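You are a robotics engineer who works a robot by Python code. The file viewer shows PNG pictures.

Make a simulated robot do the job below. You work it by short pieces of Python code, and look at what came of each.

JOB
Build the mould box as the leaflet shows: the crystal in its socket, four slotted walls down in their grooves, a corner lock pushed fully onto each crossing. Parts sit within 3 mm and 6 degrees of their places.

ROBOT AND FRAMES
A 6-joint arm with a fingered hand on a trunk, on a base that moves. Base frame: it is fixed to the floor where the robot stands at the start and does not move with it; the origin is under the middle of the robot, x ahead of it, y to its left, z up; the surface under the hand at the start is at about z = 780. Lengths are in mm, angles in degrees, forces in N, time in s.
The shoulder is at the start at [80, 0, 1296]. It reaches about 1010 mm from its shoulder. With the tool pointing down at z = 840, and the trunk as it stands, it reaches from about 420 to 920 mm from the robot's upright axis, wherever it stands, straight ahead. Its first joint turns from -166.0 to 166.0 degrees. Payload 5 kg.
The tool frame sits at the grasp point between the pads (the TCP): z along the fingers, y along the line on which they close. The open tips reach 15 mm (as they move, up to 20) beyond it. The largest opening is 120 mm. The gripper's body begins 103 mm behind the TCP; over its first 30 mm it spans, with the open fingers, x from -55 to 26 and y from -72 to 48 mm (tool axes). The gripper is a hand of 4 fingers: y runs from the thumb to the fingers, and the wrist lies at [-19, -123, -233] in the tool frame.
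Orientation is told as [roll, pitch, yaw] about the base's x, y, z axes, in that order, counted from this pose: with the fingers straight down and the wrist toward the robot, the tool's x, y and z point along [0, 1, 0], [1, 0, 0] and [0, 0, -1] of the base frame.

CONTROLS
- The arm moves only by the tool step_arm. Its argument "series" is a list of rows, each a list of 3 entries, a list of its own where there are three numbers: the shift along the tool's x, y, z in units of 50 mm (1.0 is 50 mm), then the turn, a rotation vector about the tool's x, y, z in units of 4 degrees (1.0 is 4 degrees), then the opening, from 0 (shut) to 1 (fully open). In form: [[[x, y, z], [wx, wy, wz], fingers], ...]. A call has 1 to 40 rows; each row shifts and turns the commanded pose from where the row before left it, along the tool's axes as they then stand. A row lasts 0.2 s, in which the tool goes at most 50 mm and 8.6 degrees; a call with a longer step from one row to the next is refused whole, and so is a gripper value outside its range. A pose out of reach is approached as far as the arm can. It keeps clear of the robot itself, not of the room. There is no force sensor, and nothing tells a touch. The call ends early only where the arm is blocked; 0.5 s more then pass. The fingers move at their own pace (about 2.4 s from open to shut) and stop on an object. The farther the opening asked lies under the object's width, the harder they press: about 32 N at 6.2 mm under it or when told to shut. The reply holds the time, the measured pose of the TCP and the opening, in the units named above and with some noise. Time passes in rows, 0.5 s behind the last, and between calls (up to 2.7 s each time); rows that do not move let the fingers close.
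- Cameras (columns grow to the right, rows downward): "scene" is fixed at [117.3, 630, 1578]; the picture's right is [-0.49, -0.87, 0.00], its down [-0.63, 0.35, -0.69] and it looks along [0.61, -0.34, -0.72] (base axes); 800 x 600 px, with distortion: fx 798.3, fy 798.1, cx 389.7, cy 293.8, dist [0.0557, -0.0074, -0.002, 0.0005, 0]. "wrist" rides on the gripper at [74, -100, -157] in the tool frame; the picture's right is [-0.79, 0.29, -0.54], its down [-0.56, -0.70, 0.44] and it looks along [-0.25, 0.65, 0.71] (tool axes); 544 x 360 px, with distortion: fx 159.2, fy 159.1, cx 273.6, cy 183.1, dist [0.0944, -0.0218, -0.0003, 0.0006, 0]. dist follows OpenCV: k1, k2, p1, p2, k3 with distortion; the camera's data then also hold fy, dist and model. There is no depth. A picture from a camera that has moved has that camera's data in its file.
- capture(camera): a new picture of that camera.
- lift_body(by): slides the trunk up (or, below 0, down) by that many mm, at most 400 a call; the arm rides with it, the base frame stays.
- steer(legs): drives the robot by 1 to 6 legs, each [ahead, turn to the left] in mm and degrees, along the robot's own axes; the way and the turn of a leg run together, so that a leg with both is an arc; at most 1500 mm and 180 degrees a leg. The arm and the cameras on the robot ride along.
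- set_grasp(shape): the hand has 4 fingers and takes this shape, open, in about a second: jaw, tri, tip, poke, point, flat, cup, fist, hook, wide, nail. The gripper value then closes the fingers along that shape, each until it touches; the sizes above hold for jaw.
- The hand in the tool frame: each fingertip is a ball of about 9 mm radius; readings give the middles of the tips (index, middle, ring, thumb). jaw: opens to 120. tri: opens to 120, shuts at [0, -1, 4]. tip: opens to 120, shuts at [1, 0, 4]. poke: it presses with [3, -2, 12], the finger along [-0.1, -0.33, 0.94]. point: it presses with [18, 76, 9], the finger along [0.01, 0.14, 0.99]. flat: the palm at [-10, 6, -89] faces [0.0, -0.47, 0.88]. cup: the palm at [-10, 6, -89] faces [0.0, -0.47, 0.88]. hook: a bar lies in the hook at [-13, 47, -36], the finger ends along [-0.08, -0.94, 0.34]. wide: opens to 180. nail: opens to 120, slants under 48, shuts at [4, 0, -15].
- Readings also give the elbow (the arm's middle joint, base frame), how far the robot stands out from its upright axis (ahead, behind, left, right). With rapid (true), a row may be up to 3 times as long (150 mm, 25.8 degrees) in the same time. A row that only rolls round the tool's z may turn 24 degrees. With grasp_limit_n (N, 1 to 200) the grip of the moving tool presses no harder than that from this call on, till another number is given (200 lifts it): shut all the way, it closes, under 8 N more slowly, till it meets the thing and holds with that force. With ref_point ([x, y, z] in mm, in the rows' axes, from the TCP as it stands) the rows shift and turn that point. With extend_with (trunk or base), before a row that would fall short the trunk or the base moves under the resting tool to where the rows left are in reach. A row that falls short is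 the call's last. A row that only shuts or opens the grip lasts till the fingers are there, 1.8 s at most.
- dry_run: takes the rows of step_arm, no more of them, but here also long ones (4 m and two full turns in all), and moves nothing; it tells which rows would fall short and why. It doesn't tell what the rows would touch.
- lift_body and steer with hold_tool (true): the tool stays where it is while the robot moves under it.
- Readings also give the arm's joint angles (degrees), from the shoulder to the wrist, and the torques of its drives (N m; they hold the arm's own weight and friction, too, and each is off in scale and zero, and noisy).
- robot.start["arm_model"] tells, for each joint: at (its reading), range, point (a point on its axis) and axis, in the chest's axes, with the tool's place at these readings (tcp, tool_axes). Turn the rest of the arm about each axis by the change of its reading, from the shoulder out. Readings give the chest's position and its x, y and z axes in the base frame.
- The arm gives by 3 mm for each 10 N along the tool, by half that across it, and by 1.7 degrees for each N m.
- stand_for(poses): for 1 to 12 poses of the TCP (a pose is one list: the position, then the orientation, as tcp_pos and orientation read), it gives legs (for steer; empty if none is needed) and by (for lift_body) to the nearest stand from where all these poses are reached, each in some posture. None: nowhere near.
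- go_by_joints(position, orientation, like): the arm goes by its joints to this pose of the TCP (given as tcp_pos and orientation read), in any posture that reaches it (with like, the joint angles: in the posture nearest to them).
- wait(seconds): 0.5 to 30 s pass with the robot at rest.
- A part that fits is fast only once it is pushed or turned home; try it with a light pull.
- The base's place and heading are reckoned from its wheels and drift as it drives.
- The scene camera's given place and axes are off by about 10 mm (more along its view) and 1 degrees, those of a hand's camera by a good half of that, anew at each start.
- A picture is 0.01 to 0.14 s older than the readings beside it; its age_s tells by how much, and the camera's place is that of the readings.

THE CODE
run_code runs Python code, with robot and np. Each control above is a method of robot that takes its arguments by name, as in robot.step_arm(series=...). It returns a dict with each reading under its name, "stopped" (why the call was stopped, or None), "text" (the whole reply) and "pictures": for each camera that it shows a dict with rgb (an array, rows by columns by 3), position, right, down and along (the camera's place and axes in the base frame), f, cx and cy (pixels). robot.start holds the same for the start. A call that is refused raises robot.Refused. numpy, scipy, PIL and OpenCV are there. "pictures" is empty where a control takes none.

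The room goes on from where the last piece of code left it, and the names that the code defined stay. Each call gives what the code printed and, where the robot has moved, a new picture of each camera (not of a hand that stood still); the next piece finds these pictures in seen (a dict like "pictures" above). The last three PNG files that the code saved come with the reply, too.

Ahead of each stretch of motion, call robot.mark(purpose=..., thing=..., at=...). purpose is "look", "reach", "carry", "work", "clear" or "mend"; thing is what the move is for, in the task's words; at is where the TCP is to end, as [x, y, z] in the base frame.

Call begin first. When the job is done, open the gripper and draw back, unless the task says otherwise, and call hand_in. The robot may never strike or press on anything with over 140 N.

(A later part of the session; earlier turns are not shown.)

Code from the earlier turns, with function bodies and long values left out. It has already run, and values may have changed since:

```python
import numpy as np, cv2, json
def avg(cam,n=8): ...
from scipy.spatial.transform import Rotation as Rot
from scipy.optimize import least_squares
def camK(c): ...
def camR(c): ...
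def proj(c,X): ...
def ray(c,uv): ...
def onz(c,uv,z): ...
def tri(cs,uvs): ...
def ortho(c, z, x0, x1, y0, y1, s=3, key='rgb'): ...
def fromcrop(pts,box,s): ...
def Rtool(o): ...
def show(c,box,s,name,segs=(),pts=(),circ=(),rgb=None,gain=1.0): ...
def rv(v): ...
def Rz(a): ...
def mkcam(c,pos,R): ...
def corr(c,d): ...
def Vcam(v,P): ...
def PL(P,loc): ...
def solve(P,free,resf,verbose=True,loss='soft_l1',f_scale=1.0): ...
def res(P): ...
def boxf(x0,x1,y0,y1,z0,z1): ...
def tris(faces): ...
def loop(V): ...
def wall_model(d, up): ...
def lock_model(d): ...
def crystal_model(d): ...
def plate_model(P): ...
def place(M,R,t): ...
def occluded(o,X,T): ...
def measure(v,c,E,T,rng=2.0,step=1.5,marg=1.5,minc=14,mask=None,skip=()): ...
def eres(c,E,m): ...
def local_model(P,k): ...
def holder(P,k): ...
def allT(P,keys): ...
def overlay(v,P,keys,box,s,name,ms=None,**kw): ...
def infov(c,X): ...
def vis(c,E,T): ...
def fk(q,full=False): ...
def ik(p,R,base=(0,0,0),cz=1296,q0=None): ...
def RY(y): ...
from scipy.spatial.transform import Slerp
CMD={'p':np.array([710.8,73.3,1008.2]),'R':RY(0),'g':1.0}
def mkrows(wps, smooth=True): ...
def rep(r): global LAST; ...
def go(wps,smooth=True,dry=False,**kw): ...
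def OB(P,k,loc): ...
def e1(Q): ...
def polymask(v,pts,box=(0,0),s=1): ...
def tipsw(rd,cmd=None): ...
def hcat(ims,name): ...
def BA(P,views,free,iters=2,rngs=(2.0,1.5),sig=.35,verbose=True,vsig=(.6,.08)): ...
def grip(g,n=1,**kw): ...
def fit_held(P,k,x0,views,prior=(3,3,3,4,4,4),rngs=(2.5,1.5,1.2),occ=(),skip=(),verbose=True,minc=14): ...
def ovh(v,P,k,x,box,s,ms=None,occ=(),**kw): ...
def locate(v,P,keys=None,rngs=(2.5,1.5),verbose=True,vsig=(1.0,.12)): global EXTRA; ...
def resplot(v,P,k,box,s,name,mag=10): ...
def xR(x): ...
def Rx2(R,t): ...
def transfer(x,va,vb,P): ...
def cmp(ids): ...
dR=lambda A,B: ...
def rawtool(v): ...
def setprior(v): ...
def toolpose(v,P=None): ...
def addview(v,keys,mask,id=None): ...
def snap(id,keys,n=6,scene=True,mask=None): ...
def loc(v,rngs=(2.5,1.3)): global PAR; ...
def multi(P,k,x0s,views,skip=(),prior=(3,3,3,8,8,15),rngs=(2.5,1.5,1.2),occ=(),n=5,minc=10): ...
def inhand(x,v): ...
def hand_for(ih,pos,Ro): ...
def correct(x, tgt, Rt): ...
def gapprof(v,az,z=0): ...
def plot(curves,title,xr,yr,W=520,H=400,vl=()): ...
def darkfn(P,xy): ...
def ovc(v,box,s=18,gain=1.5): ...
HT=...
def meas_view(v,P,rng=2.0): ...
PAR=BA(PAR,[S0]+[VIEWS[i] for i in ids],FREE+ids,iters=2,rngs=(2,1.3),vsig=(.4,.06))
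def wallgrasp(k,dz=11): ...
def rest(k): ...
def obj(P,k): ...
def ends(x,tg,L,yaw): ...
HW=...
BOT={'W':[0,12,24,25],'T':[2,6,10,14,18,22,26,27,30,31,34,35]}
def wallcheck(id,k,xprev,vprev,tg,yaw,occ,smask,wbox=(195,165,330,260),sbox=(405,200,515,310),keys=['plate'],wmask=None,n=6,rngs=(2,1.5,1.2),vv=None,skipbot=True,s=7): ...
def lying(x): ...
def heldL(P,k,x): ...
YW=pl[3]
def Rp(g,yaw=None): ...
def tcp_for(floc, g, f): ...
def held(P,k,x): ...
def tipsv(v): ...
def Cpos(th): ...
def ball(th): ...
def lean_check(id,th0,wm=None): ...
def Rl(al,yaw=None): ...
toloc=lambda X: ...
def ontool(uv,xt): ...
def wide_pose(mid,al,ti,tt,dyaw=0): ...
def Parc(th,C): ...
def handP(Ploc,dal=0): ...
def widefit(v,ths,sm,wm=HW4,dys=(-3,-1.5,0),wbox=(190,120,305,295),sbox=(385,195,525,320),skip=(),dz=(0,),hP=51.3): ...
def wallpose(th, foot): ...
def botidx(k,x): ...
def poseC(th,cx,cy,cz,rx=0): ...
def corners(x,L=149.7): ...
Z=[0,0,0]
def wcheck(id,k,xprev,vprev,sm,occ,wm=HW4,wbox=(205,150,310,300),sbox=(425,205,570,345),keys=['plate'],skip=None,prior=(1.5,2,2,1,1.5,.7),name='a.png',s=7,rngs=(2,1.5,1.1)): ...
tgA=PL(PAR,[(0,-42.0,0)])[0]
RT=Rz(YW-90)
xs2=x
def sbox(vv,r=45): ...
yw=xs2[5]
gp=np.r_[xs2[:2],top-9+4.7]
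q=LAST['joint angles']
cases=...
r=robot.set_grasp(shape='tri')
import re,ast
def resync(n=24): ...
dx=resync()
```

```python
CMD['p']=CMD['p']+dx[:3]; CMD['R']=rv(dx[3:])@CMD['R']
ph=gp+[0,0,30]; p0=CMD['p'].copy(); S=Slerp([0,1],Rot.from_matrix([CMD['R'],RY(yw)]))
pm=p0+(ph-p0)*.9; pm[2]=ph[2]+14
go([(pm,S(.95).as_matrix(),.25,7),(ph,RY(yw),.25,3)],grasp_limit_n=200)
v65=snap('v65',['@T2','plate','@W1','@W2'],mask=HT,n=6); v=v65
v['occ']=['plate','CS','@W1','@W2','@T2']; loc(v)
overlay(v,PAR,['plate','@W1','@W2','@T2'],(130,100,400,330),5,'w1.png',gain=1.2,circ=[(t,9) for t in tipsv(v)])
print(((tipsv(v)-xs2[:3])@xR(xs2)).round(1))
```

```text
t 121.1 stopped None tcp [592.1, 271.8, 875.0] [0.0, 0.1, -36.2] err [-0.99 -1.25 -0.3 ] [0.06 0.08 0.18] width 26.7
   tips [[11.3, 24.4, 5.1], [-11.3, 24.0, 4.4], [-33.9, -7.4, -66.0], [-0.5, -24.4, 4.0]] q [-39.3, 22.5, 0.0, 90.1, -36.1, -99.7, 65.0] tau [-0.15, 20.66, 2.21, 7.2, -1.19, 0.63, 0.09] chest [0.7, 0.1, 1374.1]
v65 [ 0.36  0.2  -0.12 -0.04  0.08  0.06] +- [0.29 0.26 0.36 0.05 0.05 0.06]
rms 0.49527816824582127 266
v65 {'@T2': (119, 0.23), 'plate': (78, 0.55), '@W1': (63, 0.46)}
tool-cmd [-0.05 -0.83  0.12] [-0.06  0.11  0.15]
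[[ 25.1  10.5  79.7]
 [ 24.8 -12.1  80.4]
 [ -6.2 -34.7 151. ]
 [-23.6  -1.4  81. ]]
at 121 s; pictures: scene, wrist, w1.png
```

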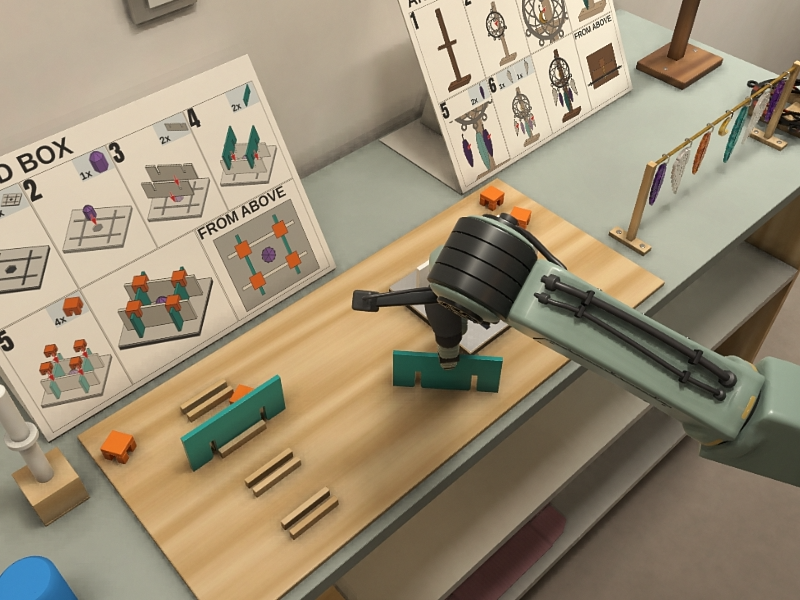

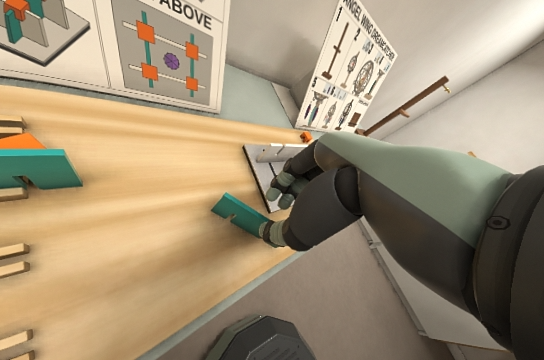

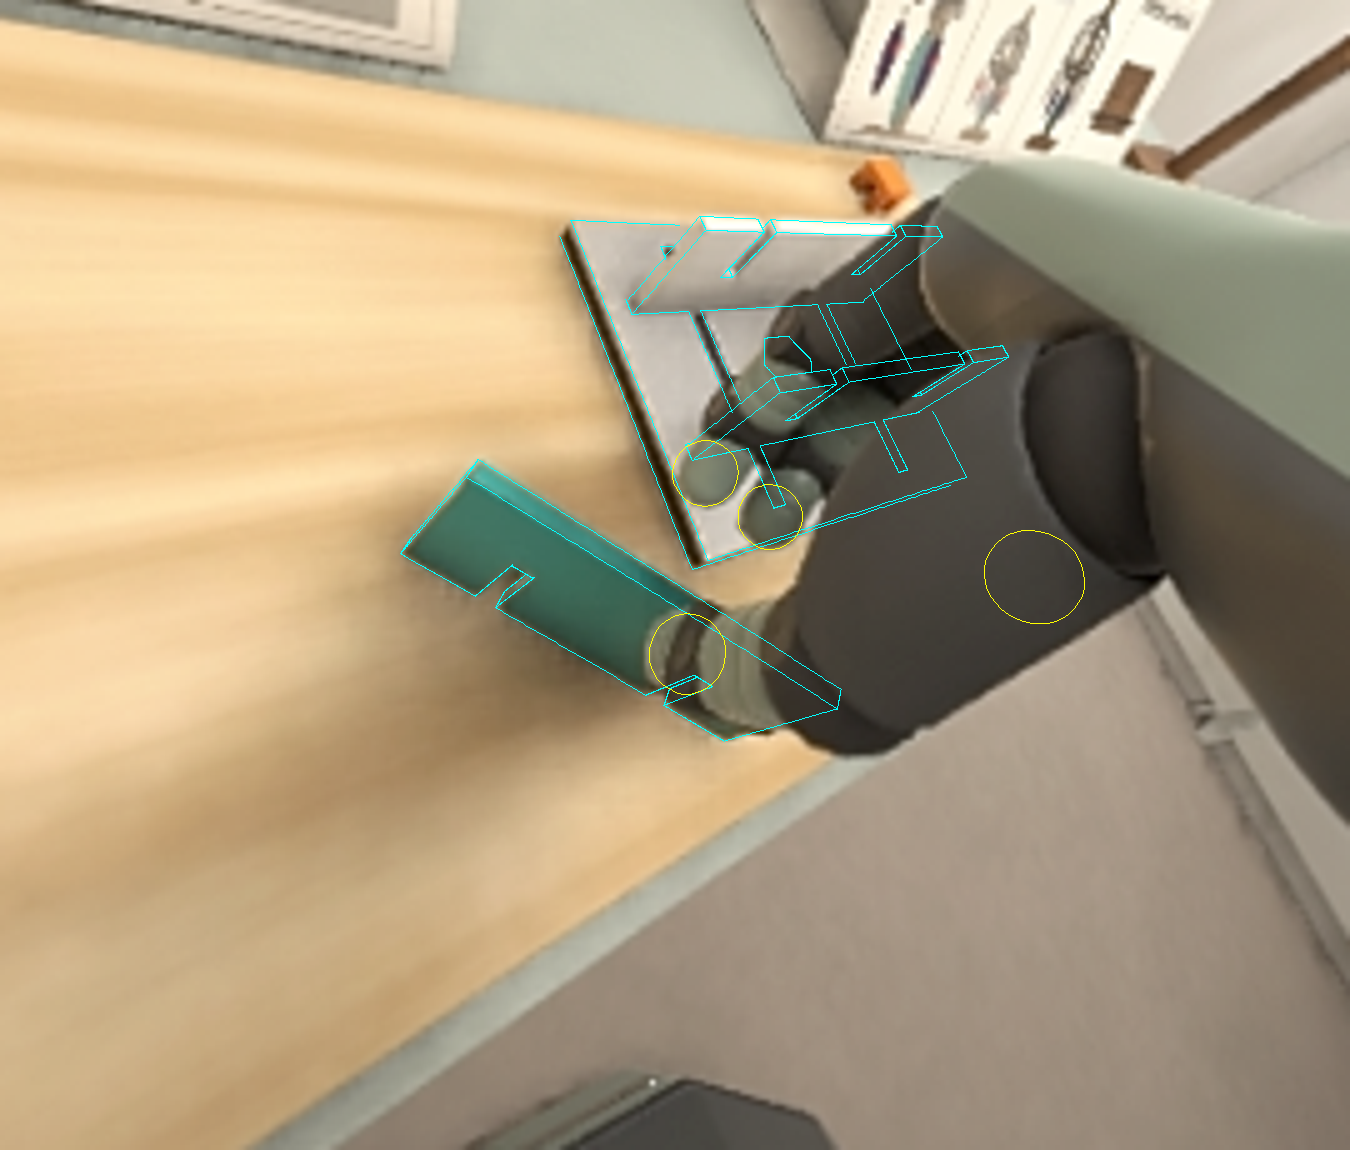

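```python
g2=gp+Rz(yw)@[-.4,.8,-2]
go([(g2,RY(yw),.15,4),(g2,RY(yw),0,1),(g2,RY(yw),0,4)],grasp_limit_n=20)
v66=snap('v66',['plate','@W1'],mask=HW,n=6); v=v66
v['occ']=['plate','CS','@W1','@W2','@T2']; loc(v)
sm66=polymask(v['S'],[(432,300),(430,280),(520,280),(560,345),(500,345),(470,340),(464,372),(455,386),(440,386),(434,350)])
x,ms=fit_held(PAR,'T2',xs2,[(v,HW),(v['S'],sm66)],prior=(1.5,1.5,.5,.5,2,1),minc=8,rngs=(2,1.5,1.1)); print(x-xs2,'tips',((tipsv(v)-x[:3])@xR(x)).round(1).tolist())
xt3=x
hcat([ovh(v,PAR,'T2',x,(200,160,330,260),7,ms[0],gain=1.3),ovh(v['S'],PAR,'T2',x,(380,300,520,410),7,ms[1])],'a.png')
go([(CMD['p']+[0,0,9],None,0,3)])
v67=snap('v67',['plate','@W1'],mask=HW,n=6); v=v67
v['occ']=['plate','CS','@W1','@W2','@T2']; loc(v); x0=transfer(xt3,v66,v,PAR)
x,ms=fit_held(PAR,'T2',x0,[(v,HW),(v['S'],sm66)],prior=(1.5,1.5,3,1,2,1),minc=8,rngs=(3,2,1.1)); print(x0,x-x0,'tips',((tipsv(v)-x[:3])@xR(x)).round(1).tolist())
xt4=x
hcat([ovh(v,PAR,'T2',x,(200,160,330,260),7,ms[0],gain=1.3),ovh(v['S'],PAR,'T2',x,(380,300,520,410),7,ms[1])],'b.png')
```

```text
t 123.5 stopped None tcp [593.2, 275.0, 842.8] [-0.1, 0.2, -36.2] err [-0.04  1.07 -0.5 ] [0.04 0.22 0.18] width 1.3
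   tips [[11.2, 10.1, 5.0], [-11.2, 10.1, 4.4], [-33.5, -7.9, -72.2], [0.2, -10.7, 3.8]] q [-39.3, 21.6, 0.0, 86.1, -35.7, -95.7, 67.9] tau [-0.06, 20.88, 2.06, 6.91, -1.31, 0.68, 0.01] chest [0.7, 0.2, 1374.1]
v66 [ 0.97  0.02  0.5  -0.04  0.11  0.02] +- [0.31 0.32 0.43 0.05 0.06 0.07]
rms 0.62346288160766 140
v66 {'plate': (69, 0.48), '@W1': (65, 0.46)}
tool-cmd [ 0.79 -1.26  0.38] [-0.04  0.14  0.13]
x [592.54 273.75 789.41   0.2    2.78 -36.5 ] +- [0.12 0.14 0.24 0.15 0.12 0.13]
rms 0.4668443787605343 634
[(242, 0.37), (386, 0.26)]
[-0.55  0.69 -1.11  0.29  3.   -0.12] tips [[9.5, 11.4, 49.7], [9.5, -11.0, 50.4], [-11.9, -32.9, 126.2], [-11.3, 0.3, 50.0]]
t 124.6 stopped None tcp [593.0, 275.0, 852.7] [0.0, 0.2, -36.2] err [-0.24  1.07  0.4 ] [0.12 0.16 0.18] width 1.3
   tips [[11.2, 10.1, 5.0], [-9.9, 8.9, 4.2], [-32.8, -6.1, -78.7], [0.2, -10.7, 3.8]] q [-39.4, 21.8, 0.0, 87.2, -35.8, -96.8, 67.2] tau [0.13, 21.12, 2.26, 6.91, -1.31, 0.67, 0.04] chest [0.6, 0.1, 1374.1]
v67 [ 1.03 -0.06  0.43 -0.02  0.12  0.03] +- [0.31 0.32 0.44 0.05 0.06 0.07]
rms 0.5980272827430868 140
v67 {'plate': (72, 0.43), '@W1': (62, 0.46)}
tool-cmd [-0.19 -1.41  0.36] [-0.07  0.18  0.13]
x [591.62 274.09 798.84   0.47   2.75 -36.31] +- [0.13 0.16 0.28 0.16 0.13 0.14]
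rms 0.5018558924293445 624
[(242, 0.45), (376, 0.27)]
[591.52 273.56 798.39   0.15   2.79 -36.5 ] [ 0.09  0.53  0.45  0.32 -0.05  0.19] tips [[9.8, 11.2, 49.2], [8.6, -9.9, 50.2], [-10.2, -31.9, 132.6], [-11.0, 0.2, 49.6]]
at 125 s; pictures: scene, wrist, a.png, b.png
```

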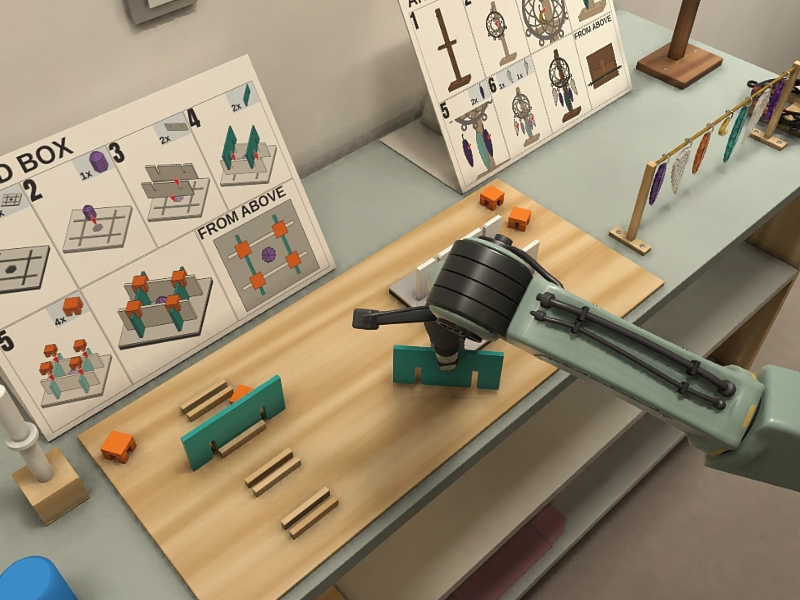

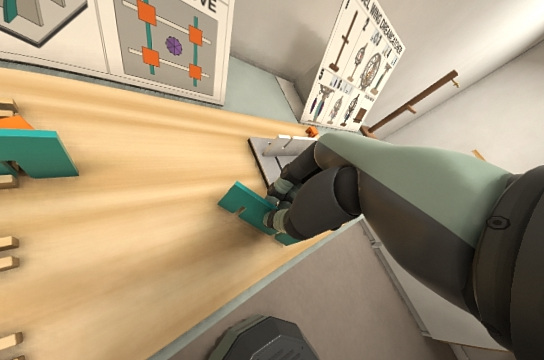

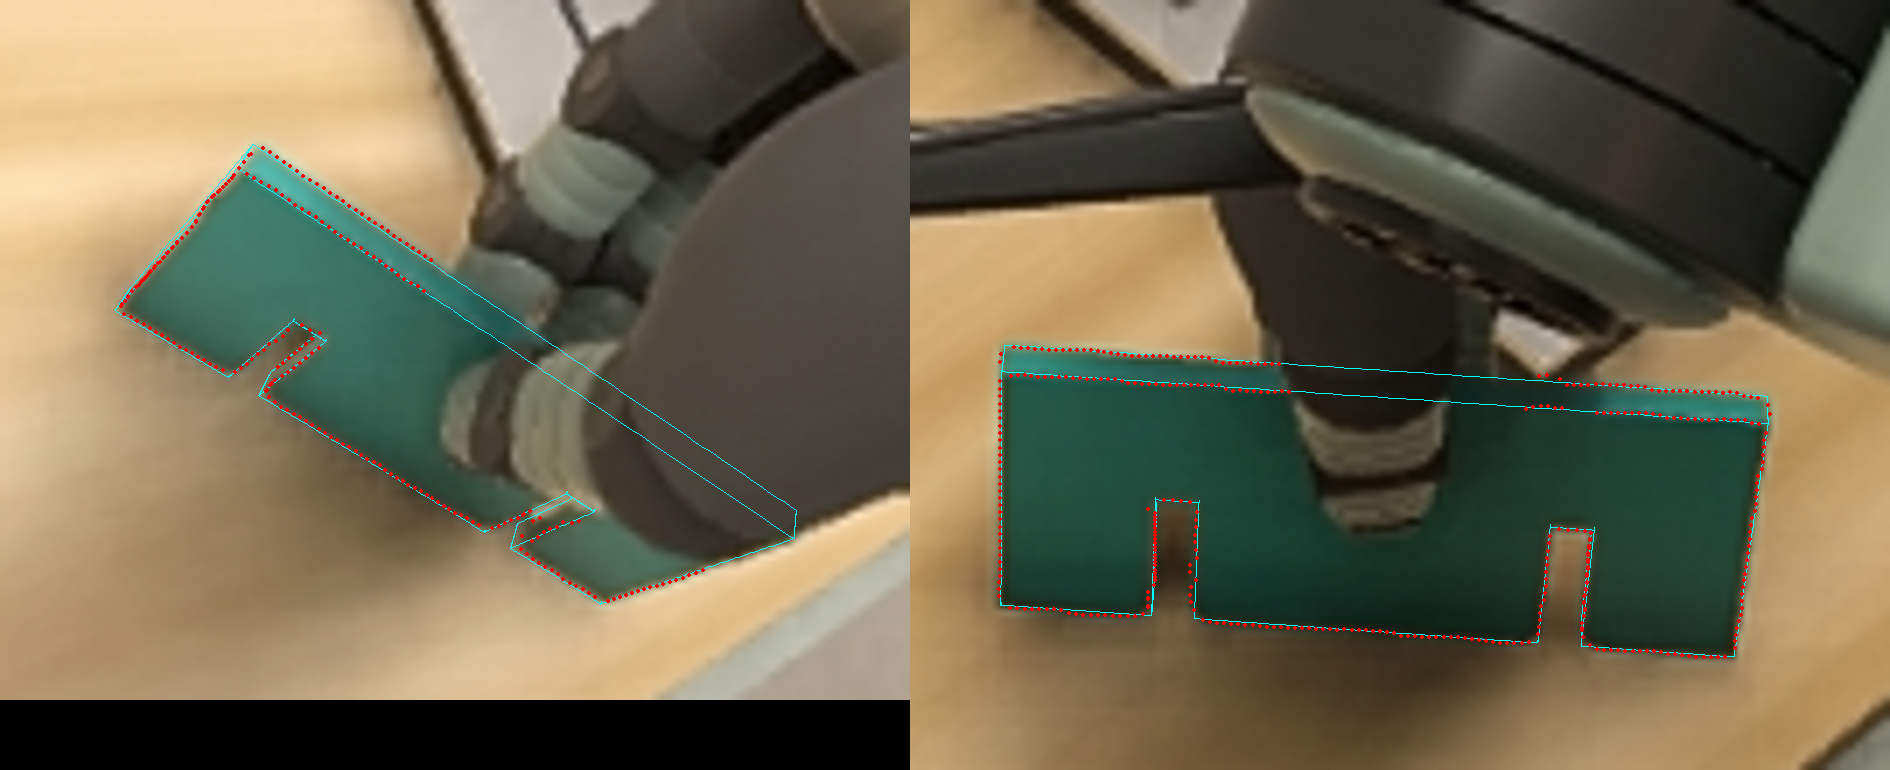

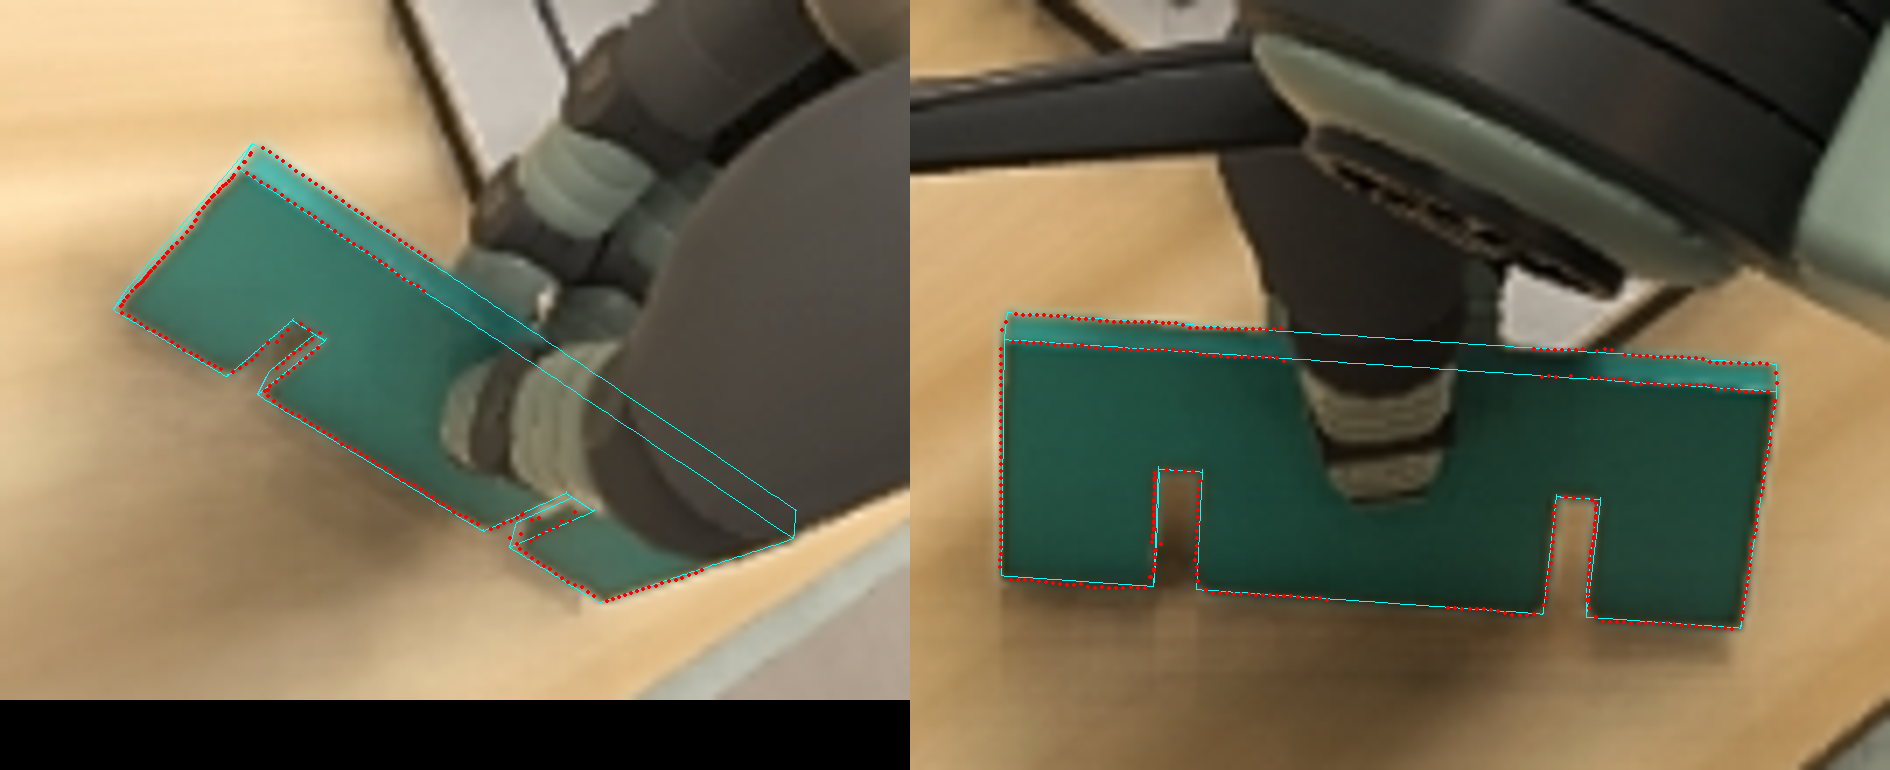

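```python
xm=(xt4+x0)/2
off=toolpose(v67)[0]-CMD['p']
ph,Rh=correct(xm,tgA+[0,0,55.7+11],RT); ph=ph+off*.6
pf,_=correct(xm,tgA+[0,0,-4],RT)
p0=CMD['p'].copy(); S=Slerp([0,1],Rot.from_matrix([CMD['R'],Rh]))
pa=p0+[0,0,30]; pb=p0+(ph-p0)*.08; pb[2]=ph[2]+2; pc=p0+(ph-p0)*.3; pc[2]=ph[2]+8; pd=p0+(ph-p0)*.95; pd[2]=ph[2]+6
wps=[(pa,None,0,3),(pb,S(.08).as_matrix(),0,3),(pc,S(.35).as_matrix(),0,3),(pd,S(.98).as_matrix(),0,7),(ph,Rh,0,3)]
print(ik(pd,Rh,cz=1374,q0=LAST['joint angles']))
robot.mark(purpose='carry',thing='first teal slotted wall',at=[round(float(a),1) for a in pf])
go(wps)
v68=snap('v68',['plate','@W1','@W2'],mask=HW,n=8); v=v68
PAR['@T2']=transfer(xm,v67,v,PAR); v['occ']=['plate','CS','@W1','@W2','@T2']; loc(v); x0=transfer(xm,v67,v,PAR); PAR['@T2']=x0
print('carried',toloc(x0[:3]),x0[3:])
overlay(v,PAR,['plate','@W1','@W2','@T2'],(120,140,340,340),6,'w2.png',gain=1.2)
overlay(v['S'],PAR,['plate','@W1','@W2','@T2'],(385,140,585,360),6,'s2.png',gain=1.2);
```

```text
(array([ -23.04,   41.2 ,    0.  ,   66.06,  -42.04, -111.43,   87.98]), np.float64(2.0489765284029119e-13))
t 129.0 stopped None tcp [710.3, 112.6, 924.4] [0.0, -2.9, -79.5] err [-0.49  1.47  0.21] [-0.07 -0.33  0.08] width 1.3
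   tips [[11.2, 10.1, 5.0], [-9.9, 8.9, 4.2], [-32.8, -6.1, -78.7], [0.2, -10.7, 3.8]] q [-22.3, 41.0, 0.0, 65.2, -41.9, -109.8, 88.2] tau [0.28, 27.21, 1.94, 6.8, -1.51, 0.21, 0.05] chest [0.7, 0.1, 1374.1]
v68 [ 0.09 -0.37 -0.63 -0.02  0.07 -0.05] +- [0.23 0.23 0.18 0.05 0.04 0.04]
rms 0.4233824632085907 855
v68 {'plate': (519, 0.33), '@W1': (167, 0.38), '@W2': (163, 0.34)}
tool-cmd [-0.2   0.44  0.78] [-0.17 -0.17  0.13]
carried [[  1.16 -41.96  67.3 ]] [  0.31  -0.3  -79.59]
at 129 s; pictures: scene, wrist, w2.png, s2.png
```

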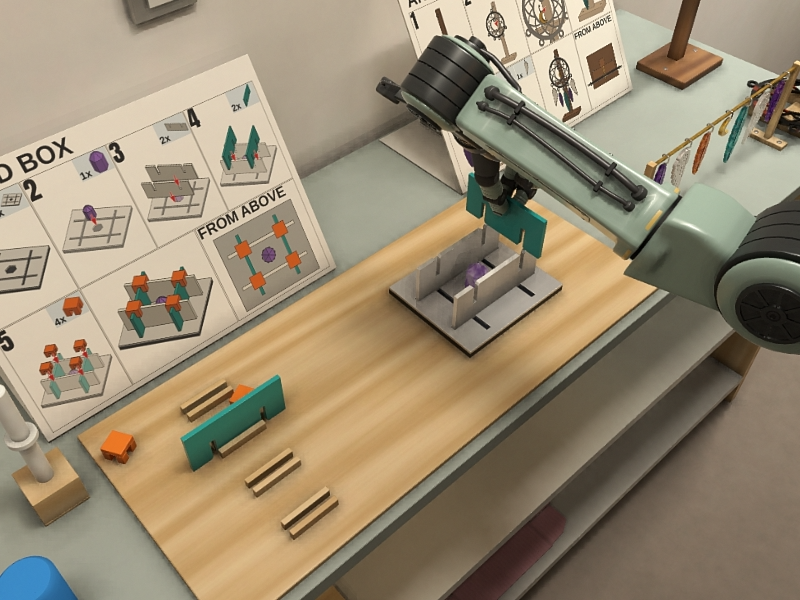

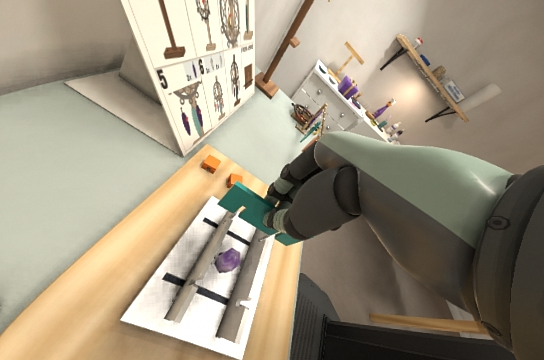

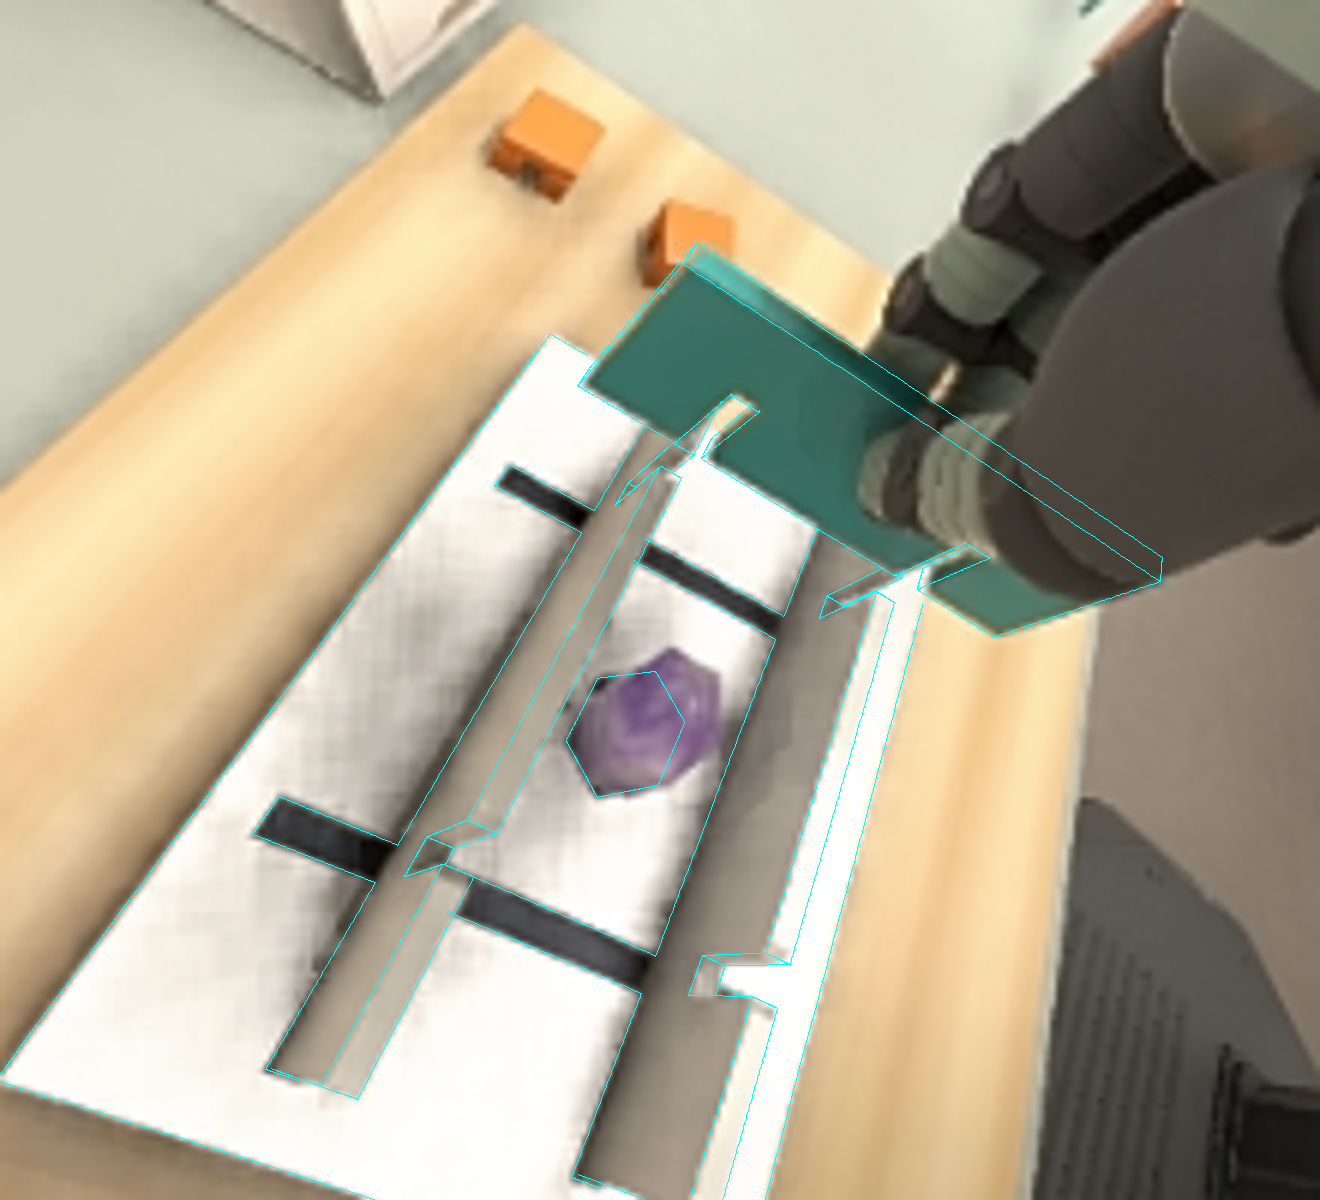

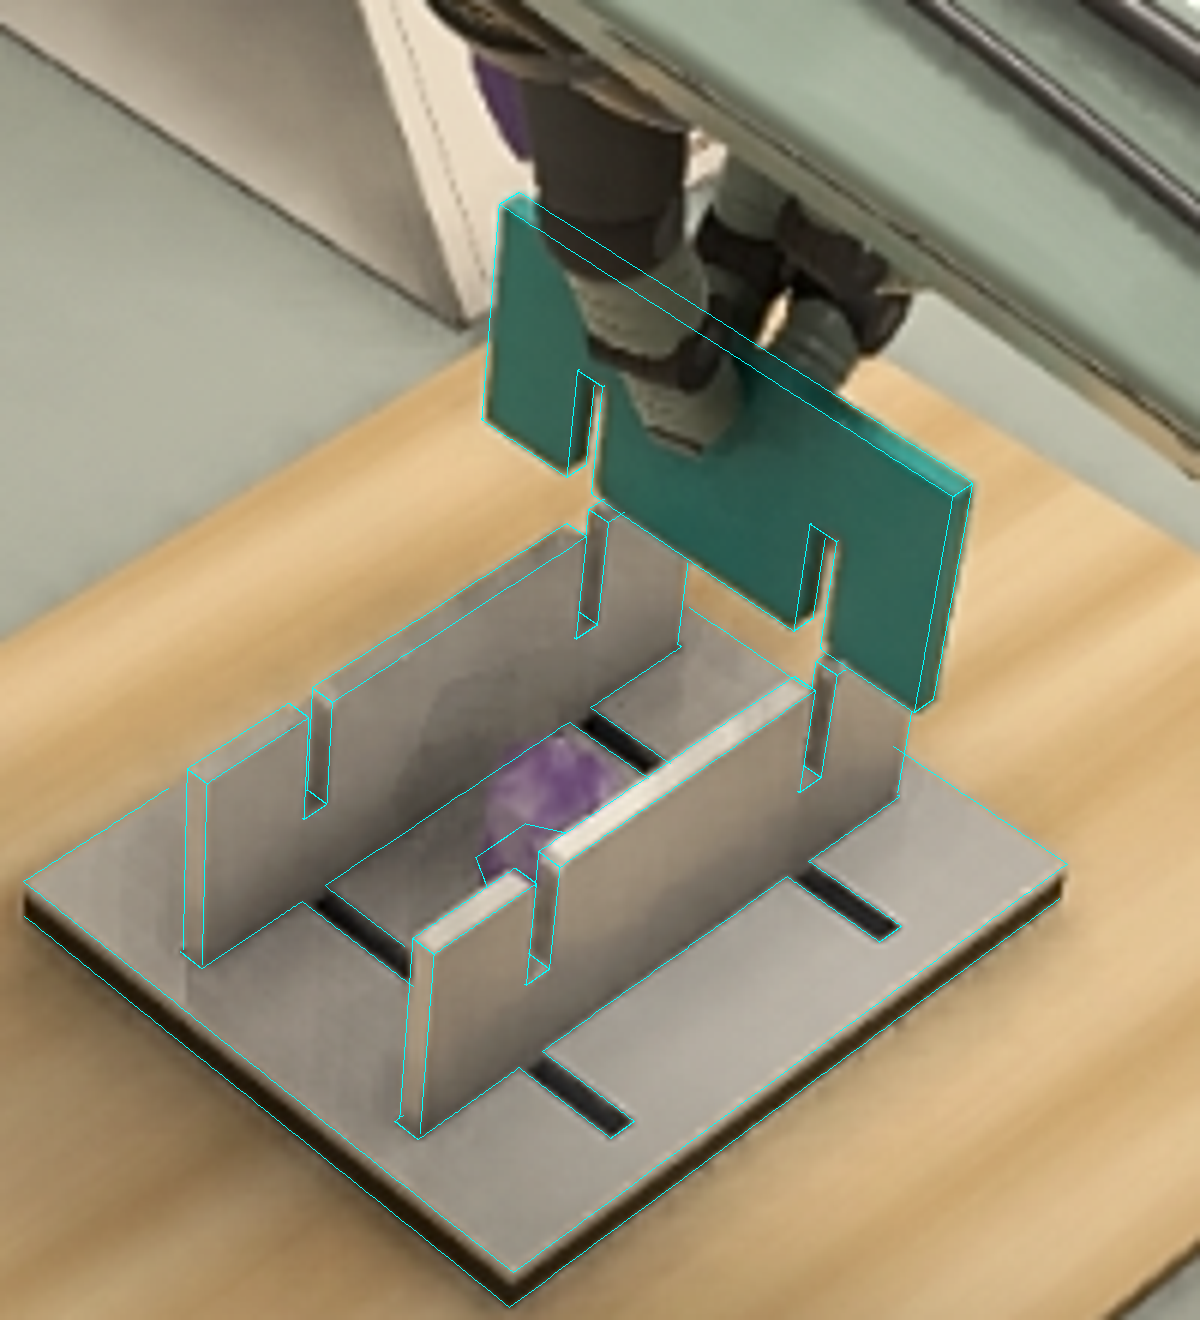

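```python
sm68=polymask(v['S'],[(420,0),(460,70),(525,170),(535,240),(570,290),(595,380),(650,455),(705,470),(750,420),(760,360),(840,400),(915,330),(925,300),(1199,490),(1199,0)],(385,140),6)
for k in ('W1','W2'):
    o=['CS','@T2']+['@W2' if k=='W1' else '@W1']
    x,ms=fit_held(PAR,k,PAR['@'+k],[(v,HW),(v['S'],sm68)],prior=(.5,.5,.5,.2,.5,.3),occ=o,minc=10,rngs=(1.5,1.1),skip=BOT['W'],verbose=False); print(k,toloc(x[:3]),x[3:],[len(m) for m in ms])
x,ms=fit_held(PAR,'T2',x0,[(v,HW),(v['S'],sm68)],prior=(1.5,1.5,2,1,1.5,.7),occ=['CS','@W1','@W2'],minc=10,rngs=(2,1.5,1.1)); print(toloc(x[:3]),x[3:],'tips',((tipsv(v)-x[:3])@xR(x)).round(1).tolist())
xt5=x; xc5=x0
hcat([ovh(v,PAR,'T2',x,(205,170,325,260),8,ms[0],gain=1.3),ovh(v['S'],PAR,'T2',x,(455,160,555,270),8,ms[1])],'a.png')
```

```text
W1 [[32.82  0.44 -3.65]] [ 0.19  0.12 10.67] [260, 270]
W2 [[-33.    -0.11  -3.58]] [ 0.03  0.15 10.59] [249, 297]
x [710.42 110.35 871.24   0.31  -0.47 -79.65] +- [0.09 0.1  0.15 0.12 0.12 0.08]
rms 0.3615846148013244 570
[(233, 0.25), (331, 0.25)]
[[  0.6  -42.2   67.65]] [  0.31  -0.47 -79.65] tips [[9.5, 11.9, 49.1], [8.4, -9.2, 50.0], [-10.1, -31.5, 132.4], [-11.3, 0.8, 49.5]]
at 129 s; pictures: a.png
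```

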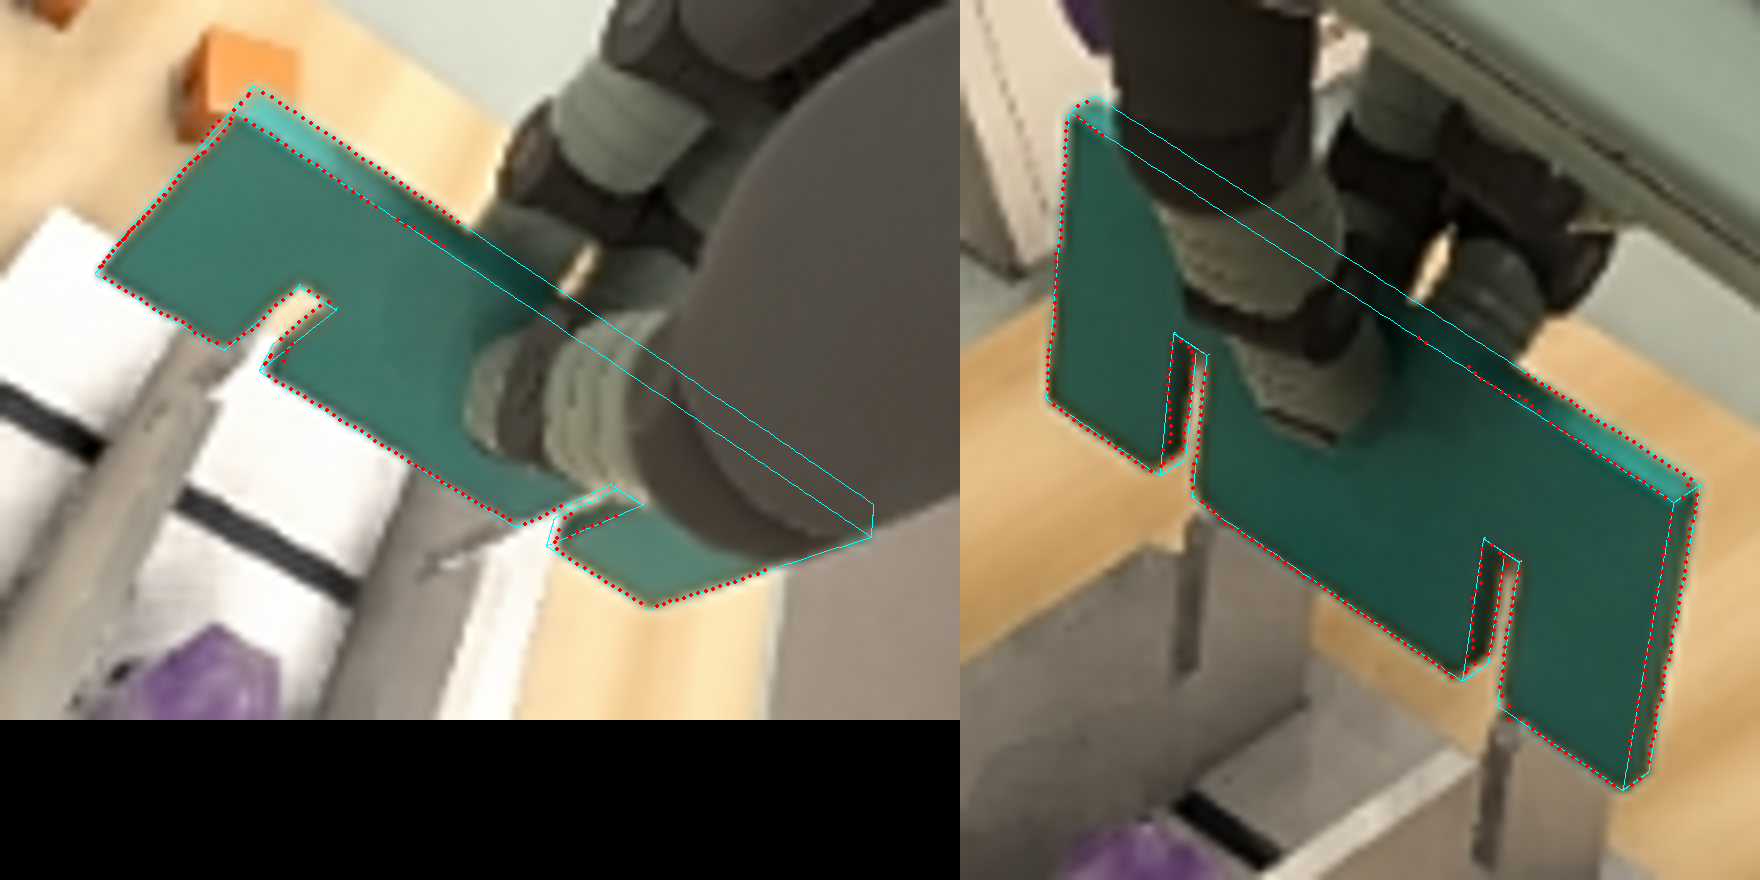

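```python
tgA=PL(PAR,[(0.05,-41.92,0)])[0]
xa=xt5*.7+xc5*.3
wa=correct(xa,tgA+[0,0,59],RT); wb=correct(xa,tgA+[0,0,30],RT)
go([(*wa,0,3),(*wb,0,5)])
def shiftmask(m,v0,v1):
    cs=Vcam(v0['S'],PAR); d=proj(cs,v1)[0]-proj(cs,v0['cmd']['p'])[0]
    M=np.float32([[1,0,d[0]],[0,1,d[1]]]); return cv2.dilate(cv2.warpAffine(m.astype(np.uint8),M,m.shape[::-1]),np.ones((3,3),np.uint8))>0
v69,xt6,xc6=wcheck('v69','T2',xa,v68,shiftmask(sm68,v68,CMD['p']),['CS','@W1','@W2'],wm=HW,wbox=(205,170,325,270),sbox=(445,170,565,300),keys=['plate','@W1','@W2'],skip=(),s=8)
```

```text
t 131.1 stopped None tcp [711.4, 110.0, 887.7] [-0.6, -2.6, -79.5] err [ 1.01 -0.88  1.05] [-0.24 -0.07  0.01] width 1.3
   tips [[11.2, 10.1, 5.0], [-9.9, 8.9, 4.2], [-32.8, -6.1, -78.7], [0.2, -10.7, 3.8]] q [-22.1, 40.6, 0.0, 59.8, -40.4, -105.6, 91.8] tau [-0.05, 27.67, 2.72, 7.29, -1.56, 0.07, 0.04] chest [0.8, 0.1, 1374.1]
v69 [-0.32 -0.48 -0.6  -0.05  0.1  -0.12] +- [0.19 0.2  0.15 0.05 0.04 0.04]
rms 0.43298144260931426 901
v69 {'plate': (520, 0.34), '@W1': (186, 0.38), '@W2': (189, 0.32)}
tool-cmd [1.48 0.19 1.02] [-0.31 -0.01  0.1 ]
carried [[  1.49 -42.57  30.24]] [ -0.18  -0.12 -79.63]
x [711.2  110.05 834.05  -0.19  -0.05 -79.62] +- [0.1  0.12 0.18 0.14 0.13 0.09]
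rms 0.3167890228068062 431
[(199, 0.23), (226, 0.19)]
fit [[  1.32 -42.63  30.46]] [ -0.19  -0.05 -79.62] tips [[9.5, 11.9, 49.0], [8.3, -9.2, 49.9], [-10.4, -31.5, 132.2], [-11.3, 0.8, 49.3]]
[[ 63.67 -39.66  30.25]
 [ 63.67 -45.66  30.26]
 [-61.04 -39.6   30.66]
 [-61.04 -45.6   30.67]]
at 131 s; pictures: scene, wrist, a.png, ba.png
```

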